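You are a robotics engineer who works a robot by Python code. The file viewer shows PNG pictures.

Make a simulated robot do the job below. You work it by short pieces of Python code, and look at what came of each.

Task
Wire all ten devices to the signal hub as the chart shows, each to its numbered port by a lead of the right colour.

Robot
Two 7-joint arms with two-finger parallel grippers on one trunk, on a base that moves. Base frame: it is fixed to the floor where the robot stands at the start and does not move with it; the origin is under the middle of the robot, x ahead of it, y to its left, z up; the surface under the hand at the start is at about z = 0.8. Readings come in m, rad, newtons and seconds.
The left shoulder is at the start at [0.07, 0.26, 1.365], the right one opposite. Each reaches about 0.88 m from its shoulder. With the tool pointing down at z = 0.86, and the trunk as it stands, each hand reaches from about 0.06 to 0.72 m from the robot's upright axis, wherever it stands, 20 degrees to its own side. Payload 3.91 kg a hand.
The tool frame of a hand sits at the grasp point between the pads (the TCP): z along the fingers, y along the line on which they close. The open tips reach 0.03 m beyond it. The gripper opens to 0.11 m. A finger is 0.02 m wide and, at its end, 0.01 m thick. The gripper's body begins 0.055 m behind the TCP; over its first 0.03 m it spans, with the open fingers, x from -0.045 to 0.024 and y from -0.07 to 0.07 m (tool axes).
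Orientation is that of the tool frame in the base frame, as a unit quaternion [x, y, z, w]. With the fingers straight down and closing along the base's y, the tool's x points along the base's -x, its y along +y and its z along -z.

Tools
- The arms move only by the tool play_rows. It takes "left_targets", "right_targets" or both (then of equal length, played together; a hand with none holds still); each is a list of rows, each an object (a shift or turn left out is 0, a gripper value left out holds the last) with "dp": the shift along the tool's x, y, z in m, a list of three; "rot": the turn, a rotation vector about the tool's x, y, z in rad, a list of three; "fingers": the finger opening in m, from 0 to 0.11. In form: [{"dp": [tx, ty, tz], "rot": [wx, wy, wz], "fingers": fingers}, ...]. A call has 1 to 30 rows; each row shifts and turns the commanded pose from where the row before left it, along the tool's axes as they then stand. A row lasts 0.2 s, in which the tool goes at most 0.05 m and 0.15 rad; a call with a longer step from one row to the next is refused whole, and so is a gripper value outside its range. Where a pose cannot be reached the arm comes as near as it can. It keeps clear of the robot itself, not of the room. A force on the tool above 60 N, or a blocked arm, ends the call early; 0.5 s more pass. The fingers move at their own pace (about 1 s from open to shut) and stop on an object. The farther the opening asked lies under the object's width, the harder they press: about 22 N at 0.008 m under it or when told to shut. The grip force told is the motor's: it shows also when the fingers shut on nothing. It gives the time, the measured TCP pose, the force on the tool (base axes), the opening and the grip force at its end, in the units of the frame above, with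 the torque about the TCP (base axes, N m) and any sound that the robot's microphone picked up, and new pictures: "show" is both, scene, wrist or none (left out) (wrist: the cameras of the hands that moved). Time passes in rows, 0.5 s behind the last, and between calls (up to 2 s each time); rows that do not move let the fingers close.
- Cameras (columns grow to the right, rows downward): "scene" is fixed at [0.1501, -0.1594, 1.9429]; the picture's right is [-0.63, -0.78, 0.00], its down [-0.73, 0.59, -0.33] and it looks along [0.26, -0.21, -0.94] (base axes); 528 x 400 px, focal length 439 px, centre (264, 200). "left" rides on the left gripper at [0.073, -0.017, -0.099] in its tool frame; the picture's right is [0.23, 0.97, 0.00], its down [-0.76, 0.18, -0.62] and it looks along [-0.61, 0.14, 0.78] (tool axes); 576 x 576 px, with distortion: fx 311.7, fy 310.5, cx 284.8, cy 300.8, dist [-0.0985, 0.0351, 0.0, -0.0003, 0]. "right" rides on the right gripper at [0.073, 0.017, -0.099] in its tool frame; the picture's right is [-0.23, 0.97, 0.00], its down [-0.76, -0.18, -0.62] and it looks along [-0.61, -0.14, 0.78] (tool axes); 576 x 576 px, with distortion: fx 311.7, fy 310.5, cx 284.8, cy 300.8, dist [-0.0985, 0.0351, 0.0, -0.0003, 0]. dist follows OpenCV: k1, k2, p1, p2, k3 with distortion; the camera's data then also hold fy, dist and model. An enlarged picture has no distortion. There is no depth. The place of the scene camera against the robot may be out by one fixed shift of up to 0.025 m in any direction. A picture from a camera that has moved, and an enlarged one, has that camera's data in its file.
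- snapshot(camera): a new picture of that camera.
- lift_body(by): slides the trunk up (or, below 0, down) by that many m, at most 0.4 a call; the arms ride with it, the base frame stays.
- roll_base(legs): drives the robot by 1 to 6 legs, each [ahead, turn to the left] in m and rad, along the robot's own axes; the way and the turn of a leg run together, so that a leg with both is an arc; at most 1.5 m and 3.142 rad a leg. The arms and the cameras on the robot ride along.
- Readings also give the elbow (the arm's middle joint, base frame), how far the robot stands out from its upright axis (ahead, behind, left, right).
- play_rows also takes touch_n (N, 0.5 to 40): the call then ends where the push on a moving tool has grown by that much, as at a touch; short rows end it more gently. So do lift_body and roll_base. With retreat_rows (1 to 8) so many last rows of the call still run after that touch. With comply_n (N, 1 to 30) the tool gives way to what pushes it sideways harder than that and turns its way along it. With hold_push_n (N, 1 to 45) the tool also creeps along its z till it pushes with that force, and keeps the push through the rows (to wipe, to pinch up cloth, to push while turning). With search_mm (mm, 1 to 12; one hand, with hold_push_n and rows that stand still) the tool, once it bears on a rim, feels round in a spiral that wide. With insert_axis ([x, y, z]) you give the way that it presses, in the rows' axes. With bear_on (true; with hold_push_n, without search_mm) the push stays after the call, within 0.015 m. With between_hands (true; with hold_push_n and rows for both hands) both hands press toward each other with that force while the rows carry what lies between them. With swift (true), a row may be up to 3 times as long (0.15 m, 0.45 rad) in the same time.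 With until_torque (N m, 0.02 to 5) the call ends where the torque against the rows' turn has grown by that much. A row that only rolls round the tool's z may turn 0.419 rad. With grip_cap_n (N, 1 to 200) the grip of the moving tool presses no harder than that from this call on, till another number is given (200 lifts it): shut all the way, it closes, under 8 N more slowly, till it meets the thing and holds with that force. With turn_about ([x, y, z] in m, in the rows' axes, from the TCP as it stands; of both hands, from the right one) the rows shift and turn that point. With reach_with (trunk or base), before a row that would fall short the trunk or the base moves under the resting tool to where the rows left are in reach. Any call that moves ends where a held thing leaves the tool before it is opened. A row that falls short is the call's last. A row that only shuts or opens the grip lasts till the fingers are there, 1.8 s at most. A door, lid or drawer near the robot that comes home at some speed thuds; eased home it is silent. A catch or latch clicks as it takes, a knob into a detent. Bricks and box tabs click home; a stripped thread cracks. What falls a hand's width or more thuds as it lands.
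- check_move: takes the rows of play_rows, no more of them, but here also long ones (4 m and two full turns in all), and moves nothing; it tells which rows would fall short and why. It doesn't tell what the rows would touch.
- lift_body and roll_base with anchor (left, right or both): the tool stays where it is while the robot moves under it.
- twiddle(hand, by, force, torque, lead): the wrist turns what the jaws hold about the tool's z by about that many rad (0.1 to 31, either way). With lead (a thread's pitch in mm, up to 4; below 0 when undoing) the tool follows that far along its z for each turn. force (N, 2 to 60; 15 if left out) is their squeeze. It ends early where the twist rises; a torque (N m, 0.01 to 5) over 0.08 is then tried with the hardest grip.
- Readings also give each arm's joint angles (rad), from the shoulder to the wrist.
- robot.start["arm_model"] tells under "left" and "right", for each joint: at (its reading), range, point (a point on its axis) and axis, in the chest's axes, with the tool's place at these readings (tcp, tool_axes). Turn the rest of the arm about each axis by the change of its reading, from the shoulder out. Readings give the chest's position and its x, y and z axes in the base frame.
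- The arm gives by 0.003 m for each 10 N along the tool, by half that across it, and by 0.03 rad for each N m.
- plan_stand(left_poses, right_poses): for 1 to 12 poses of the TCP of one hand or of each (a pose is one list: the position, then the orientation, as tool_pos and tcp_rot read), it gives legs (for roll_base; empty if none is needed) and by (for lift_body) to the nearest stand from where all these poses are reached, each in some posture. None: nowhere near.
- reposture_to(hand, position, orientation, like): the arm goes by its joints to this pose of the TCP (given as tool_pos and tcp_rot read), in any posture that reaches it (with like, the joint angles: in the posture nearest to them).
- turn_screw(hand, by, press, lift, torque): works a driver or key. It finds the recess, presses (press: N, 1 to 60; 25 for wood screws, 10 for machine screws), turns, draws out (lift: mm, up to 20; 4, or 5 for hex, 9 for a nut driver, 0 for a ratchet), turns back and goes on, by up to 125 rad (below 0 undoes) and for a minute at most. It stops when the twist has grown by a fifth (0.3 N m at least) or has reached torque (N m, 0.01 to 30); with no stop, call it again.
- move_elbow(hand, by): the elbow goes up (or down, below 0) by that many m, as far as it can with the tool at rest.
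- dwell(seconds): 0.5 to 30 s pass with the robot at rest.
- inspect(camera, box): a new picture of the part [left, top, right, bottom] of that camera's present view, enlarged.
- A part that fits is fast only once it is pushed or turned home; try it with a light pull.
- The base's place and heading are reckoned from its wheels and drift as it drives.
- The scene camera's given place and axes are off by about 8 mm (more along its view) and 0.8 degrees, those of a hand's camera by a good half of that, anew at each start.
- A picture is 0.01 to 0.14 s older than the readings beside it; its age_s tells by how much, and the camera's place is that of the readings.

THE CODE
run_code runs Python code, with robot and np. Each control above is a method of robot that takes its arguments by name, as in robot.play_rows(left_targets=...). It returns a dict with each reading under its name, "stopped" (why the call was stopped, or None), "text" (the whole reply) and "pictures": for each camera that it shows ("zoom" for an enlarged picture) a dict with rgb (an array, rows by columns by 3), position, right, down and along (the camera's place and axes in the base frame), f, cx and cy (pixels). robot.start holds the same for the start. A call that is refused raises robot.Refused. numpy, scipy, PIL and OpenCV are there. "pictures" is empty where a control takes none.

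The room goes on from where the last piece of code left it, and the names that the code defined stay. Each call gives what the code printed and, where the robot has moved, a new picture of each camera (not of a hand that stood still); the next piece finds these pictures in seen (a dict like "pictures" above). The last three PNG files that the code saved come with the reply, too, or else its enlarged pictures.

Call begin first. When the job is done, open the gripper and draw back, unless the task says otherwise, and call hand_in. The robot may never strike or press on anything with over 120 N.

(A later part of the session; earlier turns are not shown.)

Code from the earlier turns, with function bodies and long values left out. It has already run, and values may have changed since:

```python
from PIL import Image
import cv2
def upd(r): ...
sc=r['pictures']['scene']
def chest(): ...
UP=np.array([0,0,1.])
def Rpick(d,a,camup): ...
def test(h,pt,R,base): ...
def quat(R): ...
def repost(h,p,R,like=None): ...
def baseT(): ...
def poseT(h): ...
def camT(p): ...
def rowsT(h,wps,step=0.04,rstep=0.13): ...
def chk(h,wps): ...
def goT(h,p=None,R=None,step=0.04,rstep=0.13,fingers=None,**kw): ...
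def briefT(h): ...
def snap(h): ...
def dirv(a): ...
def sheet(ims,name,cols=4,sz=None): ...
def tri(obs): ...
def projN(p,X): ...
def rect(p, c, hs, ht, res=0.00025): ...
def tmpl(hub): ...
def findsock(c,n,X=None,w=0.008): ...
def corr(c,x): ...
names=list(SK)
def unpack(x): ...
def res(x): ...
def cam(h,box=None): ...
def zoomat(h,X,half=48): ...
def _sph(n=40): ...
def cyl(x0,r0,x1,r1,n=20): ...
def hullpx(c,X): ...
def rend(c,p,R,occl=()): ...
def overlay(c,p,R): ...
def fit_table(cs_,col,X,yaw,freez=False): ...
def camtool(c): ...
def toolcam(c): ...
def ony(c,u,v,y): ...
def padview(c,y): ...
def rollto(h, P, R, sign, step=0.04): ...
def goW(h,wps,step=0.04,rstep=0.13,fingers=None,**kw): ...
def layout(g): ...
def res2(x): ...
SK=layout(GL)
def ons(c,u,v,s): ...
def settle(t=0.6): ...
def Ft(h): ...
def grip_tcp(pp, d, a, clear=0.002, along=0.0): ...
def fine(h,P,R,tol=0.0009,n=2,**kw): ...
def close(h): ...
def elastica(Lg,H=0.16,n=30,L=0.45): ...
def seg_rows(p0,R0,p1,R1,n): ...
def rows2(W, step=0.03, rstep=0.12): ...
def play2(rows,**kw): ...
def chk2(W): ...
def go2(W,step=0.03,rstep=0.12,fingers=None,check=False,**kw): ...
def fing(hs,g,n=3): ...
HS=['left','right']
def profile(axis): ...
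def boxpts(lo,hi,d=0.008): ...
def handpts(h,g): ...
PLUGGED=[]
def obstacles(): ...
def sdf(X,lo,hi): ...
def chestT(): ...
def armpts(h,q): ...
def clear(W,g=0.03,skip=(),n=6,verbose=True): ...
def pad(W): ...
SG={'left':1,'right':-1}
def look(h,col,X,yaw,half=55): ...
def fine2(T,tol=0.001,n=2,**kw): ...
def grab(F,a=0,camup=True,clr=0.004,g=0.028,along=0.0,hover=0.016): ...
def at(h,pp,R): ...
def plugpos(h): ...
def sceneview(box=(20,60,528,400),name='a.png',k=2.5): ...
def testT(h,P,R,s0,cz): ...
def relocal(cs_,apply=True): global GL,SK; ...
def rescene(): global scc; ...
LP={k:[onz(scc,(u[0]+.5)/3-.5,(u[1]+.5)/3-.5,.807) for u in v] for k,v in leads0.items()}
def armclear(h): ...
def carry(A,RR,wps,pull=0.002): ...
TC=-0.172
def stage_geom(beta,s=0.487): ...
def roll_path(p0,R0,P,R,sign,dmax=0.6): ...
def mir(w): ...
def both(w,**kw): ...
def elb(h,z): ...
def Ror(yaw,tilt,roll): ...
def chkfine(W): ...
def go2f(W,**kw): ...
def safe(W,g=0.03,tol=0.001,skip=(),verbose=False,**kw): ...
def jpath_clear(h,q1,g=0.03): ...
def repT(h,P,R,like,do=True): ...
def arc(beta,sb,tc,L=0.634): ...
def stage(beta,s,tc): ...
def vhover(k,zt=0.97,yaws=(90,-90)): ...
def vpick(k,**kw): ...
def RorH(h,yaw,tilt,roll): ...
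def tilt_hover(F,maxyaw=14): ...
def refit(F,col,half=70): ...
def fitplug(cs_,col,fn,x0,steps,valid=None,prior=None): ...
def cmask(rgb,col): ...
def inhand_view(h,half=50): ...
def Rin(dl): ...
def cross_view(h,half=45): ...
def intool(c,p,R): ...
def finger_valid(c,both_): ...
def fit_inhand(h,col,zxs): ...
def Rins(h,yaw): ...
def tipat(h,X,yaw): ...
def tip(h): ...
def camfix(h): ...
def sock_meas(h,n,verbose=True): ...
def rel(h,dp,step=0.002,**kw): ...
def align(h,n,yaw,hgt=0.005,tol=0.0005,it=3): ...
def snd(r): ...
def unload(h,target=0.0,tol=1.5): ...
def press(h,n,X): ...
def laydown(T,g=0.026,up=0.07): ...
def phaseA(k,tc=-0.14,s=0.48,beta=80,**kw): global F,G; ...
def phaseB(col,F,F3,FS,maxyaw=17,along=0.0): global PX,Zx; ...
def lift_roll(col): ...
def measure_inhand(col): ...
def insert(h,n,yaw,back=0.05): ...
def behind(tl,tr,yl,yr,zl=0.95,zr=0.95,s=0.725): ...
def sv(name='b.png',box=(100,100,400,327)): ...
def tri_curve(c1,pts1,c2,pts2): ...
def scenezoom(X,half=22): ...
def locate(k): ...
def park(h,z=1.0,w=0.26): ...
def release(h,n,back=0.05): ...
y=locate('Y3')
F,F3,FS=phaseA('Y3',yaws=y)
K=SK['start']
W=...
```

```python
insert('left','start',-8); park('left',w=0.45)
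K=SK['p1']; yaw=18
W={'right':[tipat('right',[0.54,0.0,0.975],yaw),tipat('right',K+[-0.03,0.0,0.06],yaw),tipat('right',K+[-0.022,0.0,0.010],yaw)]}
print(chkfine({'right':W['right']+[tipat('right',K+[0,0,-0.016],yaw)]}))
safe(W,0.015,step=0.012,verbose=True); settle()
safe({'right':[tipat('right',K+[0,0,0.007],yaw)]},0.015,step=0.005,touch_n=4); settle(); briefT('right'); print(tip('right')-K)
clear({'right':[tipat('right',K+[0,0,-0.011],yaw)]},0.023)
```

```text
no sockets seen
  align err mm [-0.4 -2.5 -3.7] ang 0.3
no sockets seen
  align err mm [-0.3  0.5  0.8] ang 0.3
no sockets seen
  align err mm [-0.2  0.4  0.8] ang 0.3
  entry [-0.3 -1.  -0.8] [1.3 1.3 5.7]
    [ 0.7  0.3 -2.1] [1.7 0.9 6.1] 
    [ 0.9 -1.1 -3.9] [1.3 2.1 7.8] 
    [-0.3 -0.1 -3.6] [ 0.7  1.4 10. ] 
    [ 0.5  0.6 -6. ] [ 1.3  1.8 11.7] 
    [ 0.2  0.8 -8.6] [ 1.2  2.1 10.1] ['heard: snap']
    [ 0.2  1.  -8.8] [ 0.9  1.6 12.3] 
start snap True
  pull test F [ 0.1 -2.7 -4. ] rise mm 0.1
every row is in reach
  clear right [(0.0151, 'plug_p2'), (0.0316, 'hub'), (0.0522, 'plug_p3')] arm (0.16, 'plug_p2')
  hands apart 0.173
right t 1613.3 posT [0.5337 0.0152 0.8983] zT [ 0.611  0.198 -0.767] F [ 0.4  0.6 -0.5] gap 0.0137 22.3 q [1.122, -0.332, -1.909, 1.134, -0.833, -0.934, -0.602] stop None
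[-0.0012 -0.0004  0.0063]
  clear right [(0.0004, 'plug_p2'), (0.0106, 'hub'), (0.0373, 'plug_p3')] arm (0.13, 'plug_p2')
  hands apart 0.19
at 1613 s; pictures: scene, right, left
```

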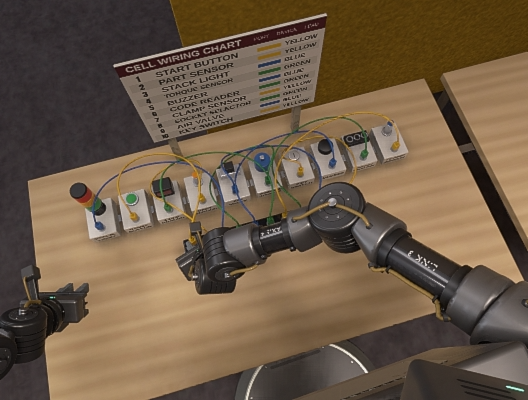

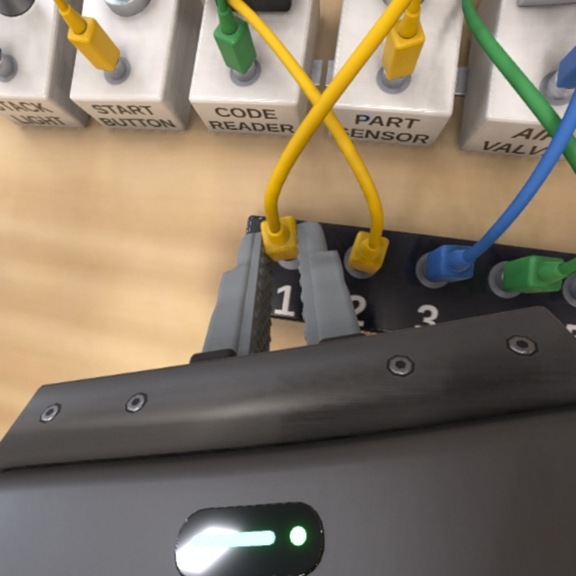

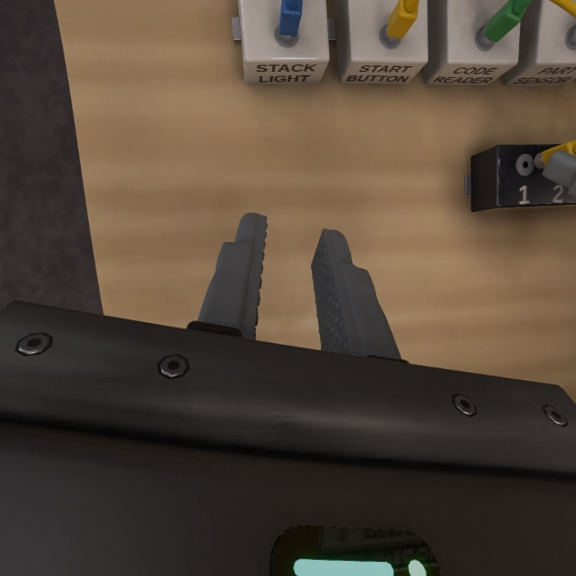

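```python
yaw=12
t=chkfine({'right':[tipat('right',K+[0,0,0.006],yaw),tipat('right',K+[0,0,-0.017],yaw)]}); print(t)
if 'every' not in t: yaw=16
print(yaw,clear({'right':[tipat('right',K+[0,0,-0.011],yaw)]},0.020))
def release(h,n,back=0.05):
    z0=tip(h)[2]; unload(h,-3.0,1.0); print('  pull test F',Ft(h).round(1),'rise mm',round((tip(h)[2]-z0)*1000,1))
    if tip(h)[2]-z0>0.0028: raise RuntimeError('came out')
    unload(h); fing([h],0.020); PLUGGED.append(n)
    p,R=poseT(h); goT(h,p-back*R[:,2],R,step=0.01,touch_n=6)
insert('right','p1',yaw); briefT('right')
park('right',w=0.36); sv(box=(60,90,420,363))
```

```text
every row is in reach
  clear right [(0.0035, 'plug_p2'), (0.0106, 'hub'), (0.0394, 'plug_p3')] arm (0.133, 'plug_p2')
  hands apart 0.181
12 0.0035
no sockets seen
  align err mm [ 1.2  0.4 -1.3] ang 6.0
no sockets seen
  align err mm [-2.  -0.6 -1.6] ang 0.4
no sockets seen
  align err mm [-0.5 -0.   1. ] ang 0.4
  entry [ 1.8 -0.5 -2.3] [1.6 1.  2.3]
    [ 1.1  0.6 -3.3] [0.8 1.5 4.1] 
    [-0.2 -1.1 -5.4] [1.5 1.3 5.8] 
    [ 0.7 -0.8 -5.7] [0.9 0.6 9.2] 
    [ 0.5 -0.6 -6.1] [ 0.1 -2.2 12. ] 
    [ 0.8  0.2 -9.8] [1.6 0.1 8.9] ['heard: snap']
    [ 0.6  0.2 -9.8] [ 2.5  1.1 11.6] 
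    [ 0.9  0.2 -9.7] [ 0.5 -0.3 14.7] 
p1 snap True
  pull test F [-0.4 -1.3 -1.9] rise mm -0.5
right t 1635.2 posT [0.5048 0.0102 0.9196] zT [ 0.624  0.136 -0.77 ] F [-0.5 -0.  -0.1] gap 0.0198 0.0 q [0.998, -0.311, -1.655, 1.22, -1.072, -1.197, -0.534] stop None
at 1642 s; pictures: scene, right, b.png
```

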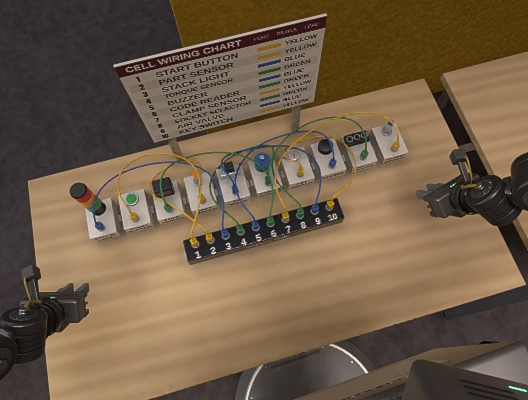

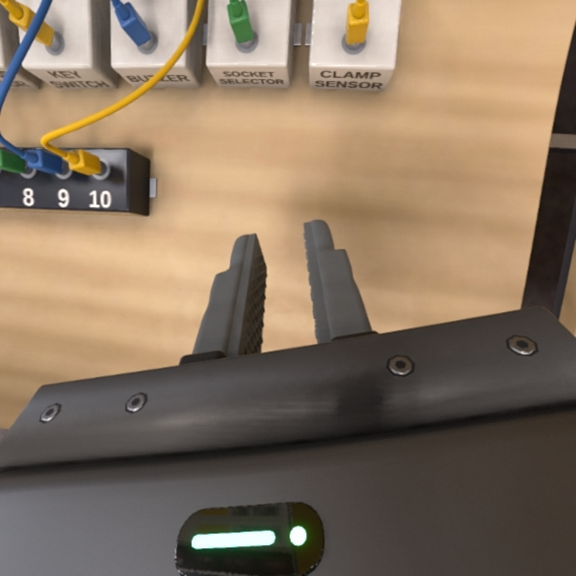

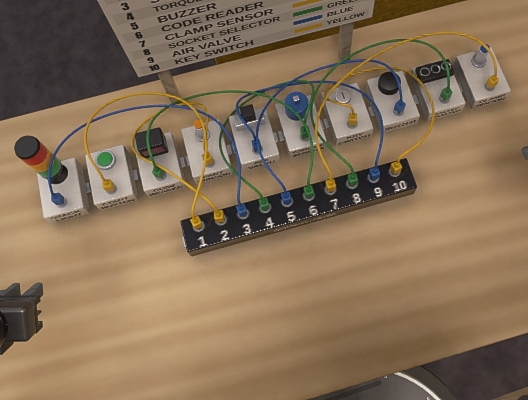

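```python
safe({h:[([0.46,TC+SG[h]*0.27,0.98],RorH(h,-20,15,180))] for h in HS})
safe(pad({h:roll_path(*poseT(h),[0.45,TC+SG[h]*0.24,0.94],RorH(h,-20,28,0),-SG[h]) for h in HS}),0.11,fingers=0.11)
safe({h:[([0.44,TC+SG[h]*0.20,0.90],RorH(h,-18,42,0))] for h in HS},0.11); settle(1)
def seatview(h,n):
    X=SK[n]+[0,0,0.018]; c=cam(h); u=projN(c,X); half=max(24,0.032*c['f']/((X-c['position'])@c['along']))
    if not(half<u[0]<576-half and half<u[1]<576-half): return None
    z=cam(h,[u[0]-half,u[1]-half,u[0]+half,u[1]+half]); v=X-z['position']; v[2]=0; v/=np.linalg.norm(v); e=np.cross(v,UP)
    a=np.arange(-0.018,0.018,0.00015); b=np.arange(0.052,-0.010,-0.00015)
    uv_=projN(z,SK[n]+a[None,:,None]*e+b[:,None,None]*UP).astype(np.float32)
    im=cv2.remap(np.ascontiguousarray(z['rgb']),uv_[...,0],uv_[...,1],cv2.INTER_CUBIC)
    if h=='left': im=np.clip(im*1.5,0,255).astype(np.uint8)
    cv2.putText(im,n,(4,20),cv2.FONT_HERSHEY_SIMPLEX,0.7,(255,0,0),2); return im
V={}
for n in names:
    h='left' if SK[n][1]>TC+0.02 else 'right'; V[n]=seatview(h,n)
blank=np.zeros((414,240,3),np.uint8)
sheet([blank if V[n] is None else V[n] for n in names[10:]],'a.png',5); sheet([blank if V[n] is None else V[n] for n in names[:10]],'b.png',5)
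```

```text
at 1653 s; pictures: scene, right, left, a.png, b.png
```

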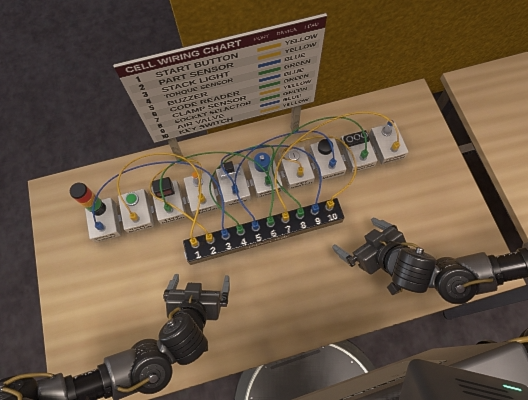

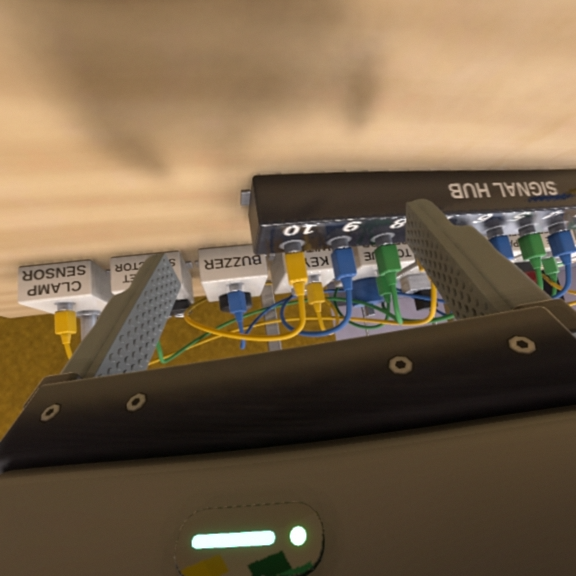

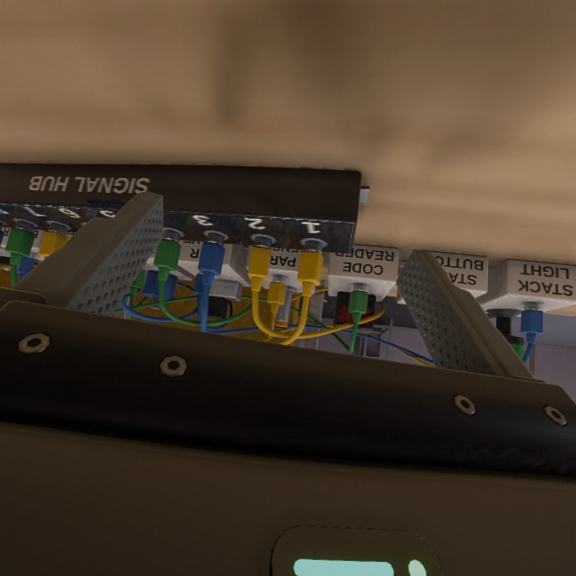

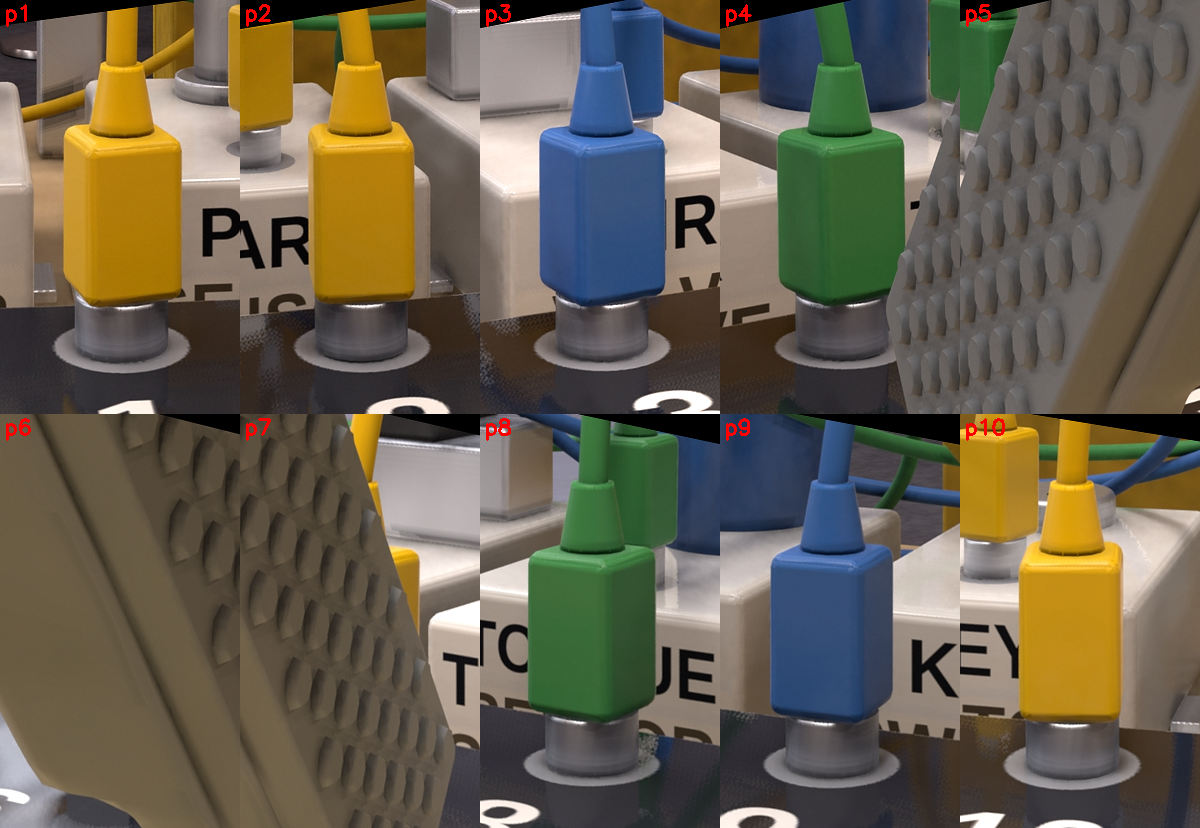

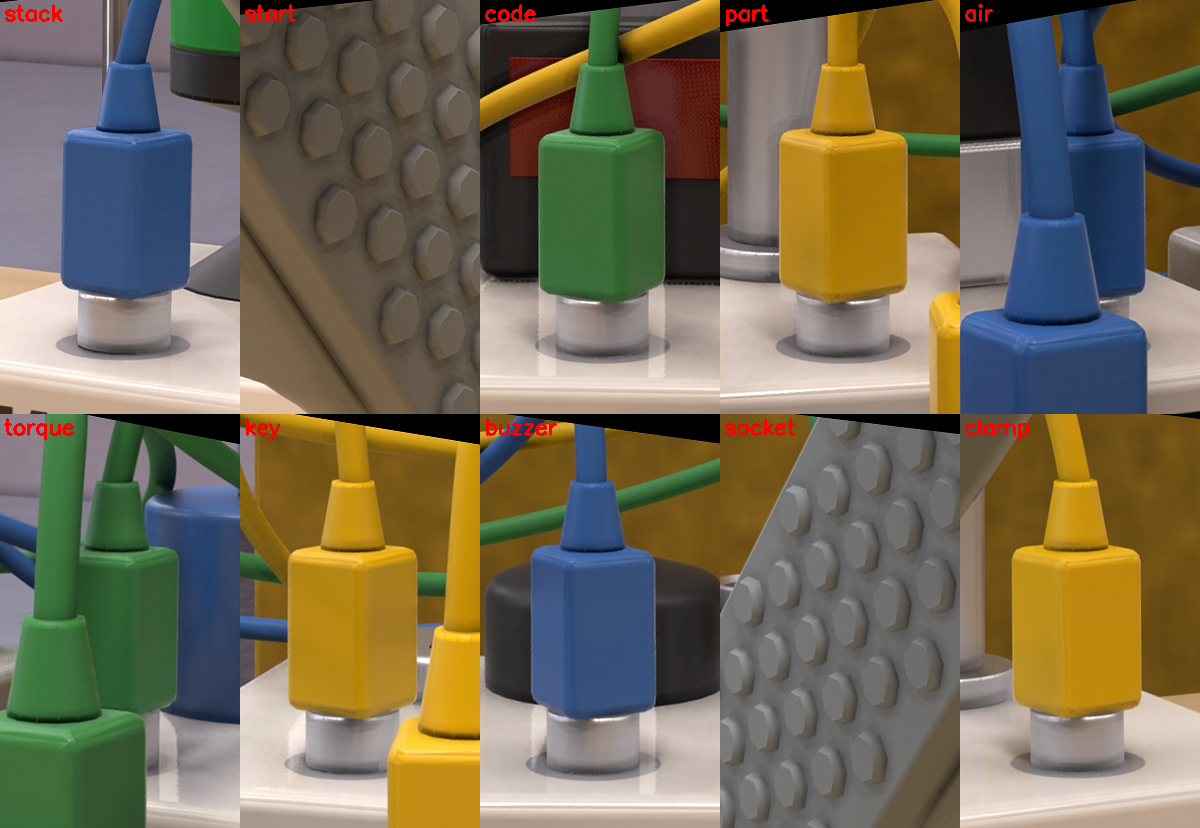

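```python
safe({h:[([0.44,TC+SG[h]*0.165,0.94],RorH(h,-27,36,0))] for h in HS},0.11); settle(1)
L=[('left','p5'),('right','p6'),('right','p7'),('left','air'),('right','torque')]
ims=[seatview(h,n) for h,n in L]
safe({h:[([0.46,TC+SG[h]*0.30,0.92],RorH(h,-8,36,0))] for h in HS},0.11); settle(1)
ims+=[seatview(h,n) for h,n in [('left','start'),('right','socket')]]
sheet([blank if v is None else v for v in ims],'a.png',7)
```

```text
at 1657 s; pictures: scene, right, left, a.png
```

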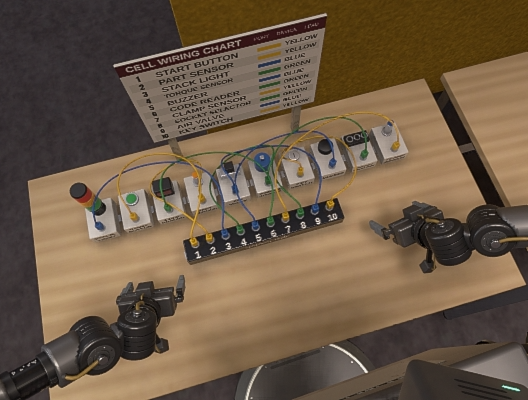

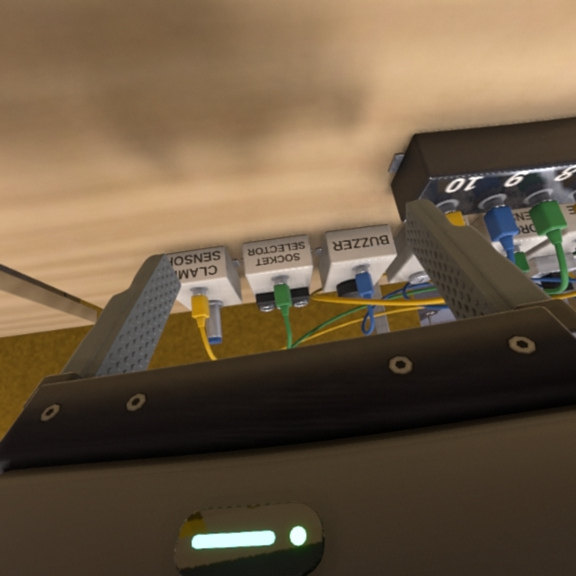

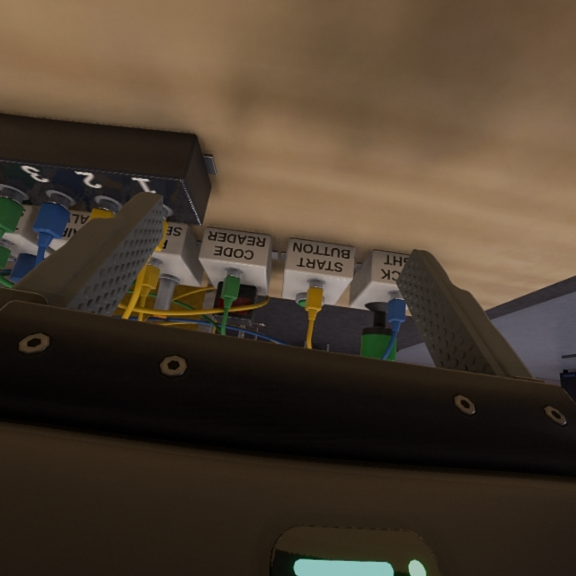

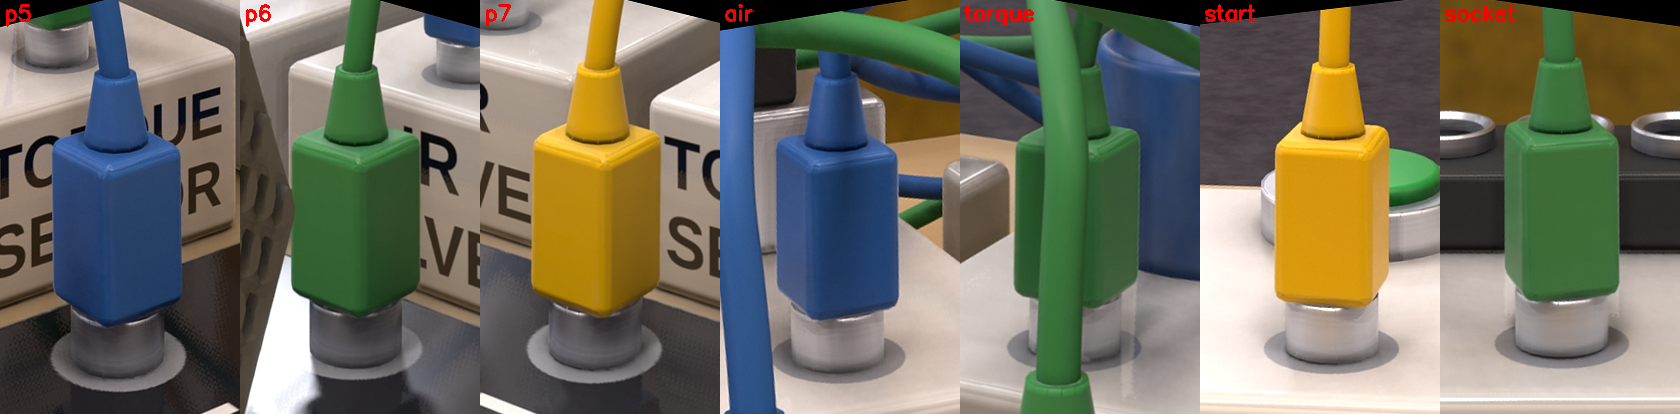

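```python
safe({h:[([0.40,TC+SG[h]*0.42,1.02],RorH(h,-25,20,0))] for h in HS},0.11,fingers=0.11); upd(robot.dwell(seconds=5))
for h in HS: briefT(h)
a_=cam('scene',(60,100,260,252))['rgb']; b_=cam('scene',(220,90,420,242))['rgb']
sheet([a_,b_],'a.png',2,sz=800)
now=robot.snapshot(camera='scene')['pictures']['scene']['rgb']
Image.fromarray(((now.astype(int)+sc['rgb'])//2).astype(np.uint8)).resize((1056,800),Image.BICUBIC).save('b.png')
```

```text
left t 1664.3 posT [0.4019 0.2489 1.0196] zT [ 0.31  -0.15  -0.939] F [0.3 0.5 0.1] gap 0.1101 0.0 q [1.447, 1.417, -1.826, 2.285, -0.939, -0.361, 1.819] stop None
right t 1664.3 posT [ 0.399  -0.591   1.0238] zT [ 0.309  0.143 -0.94 ] F [-0.3  0.7 -0.5] gap 0.1098 0.0 q [1.265, 1.529, -1.658, 2.365, -0.949, -0.407, 1.854] stop None
at 1664 s; pictures: scene, right, left, a.png, b.png
```

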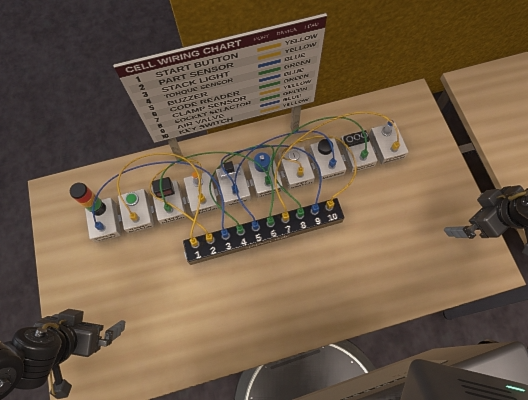

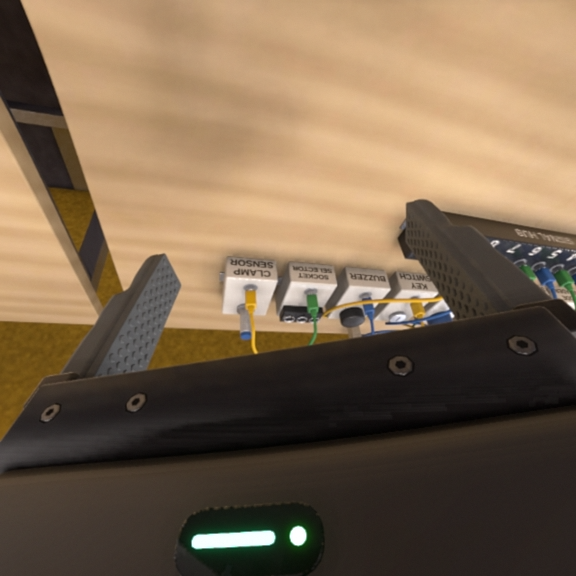

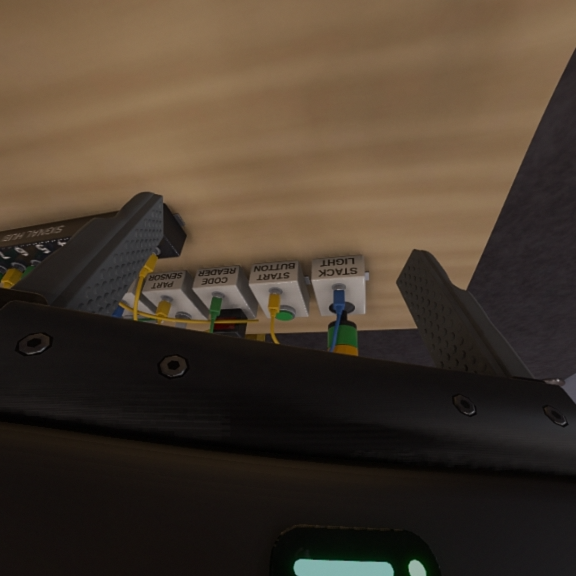

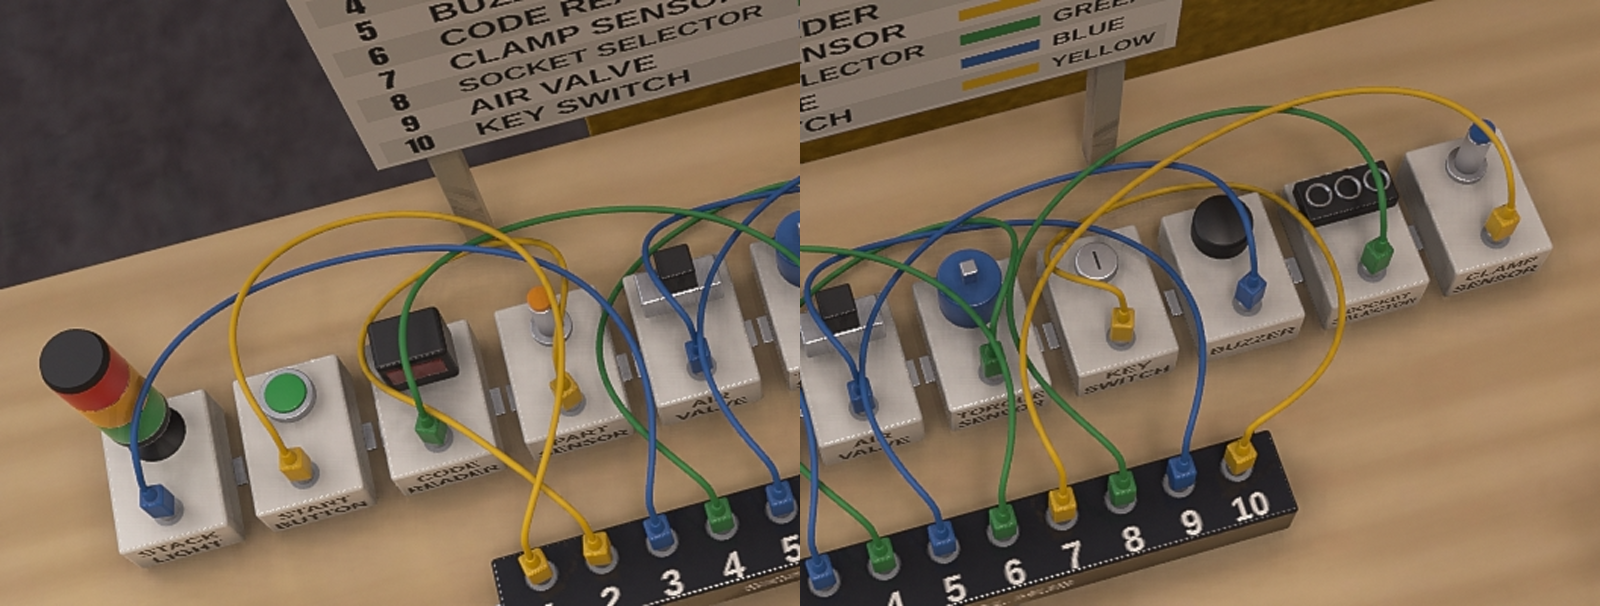

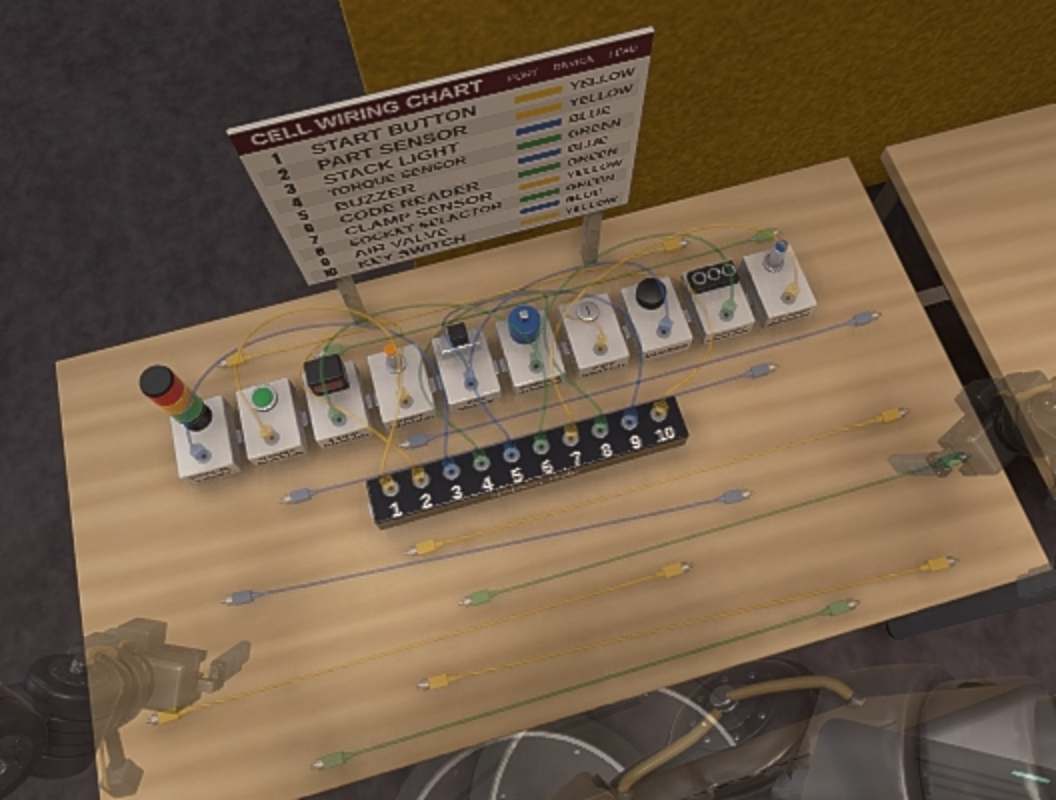

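Request:
hand_in()

```text
Handed in.
```

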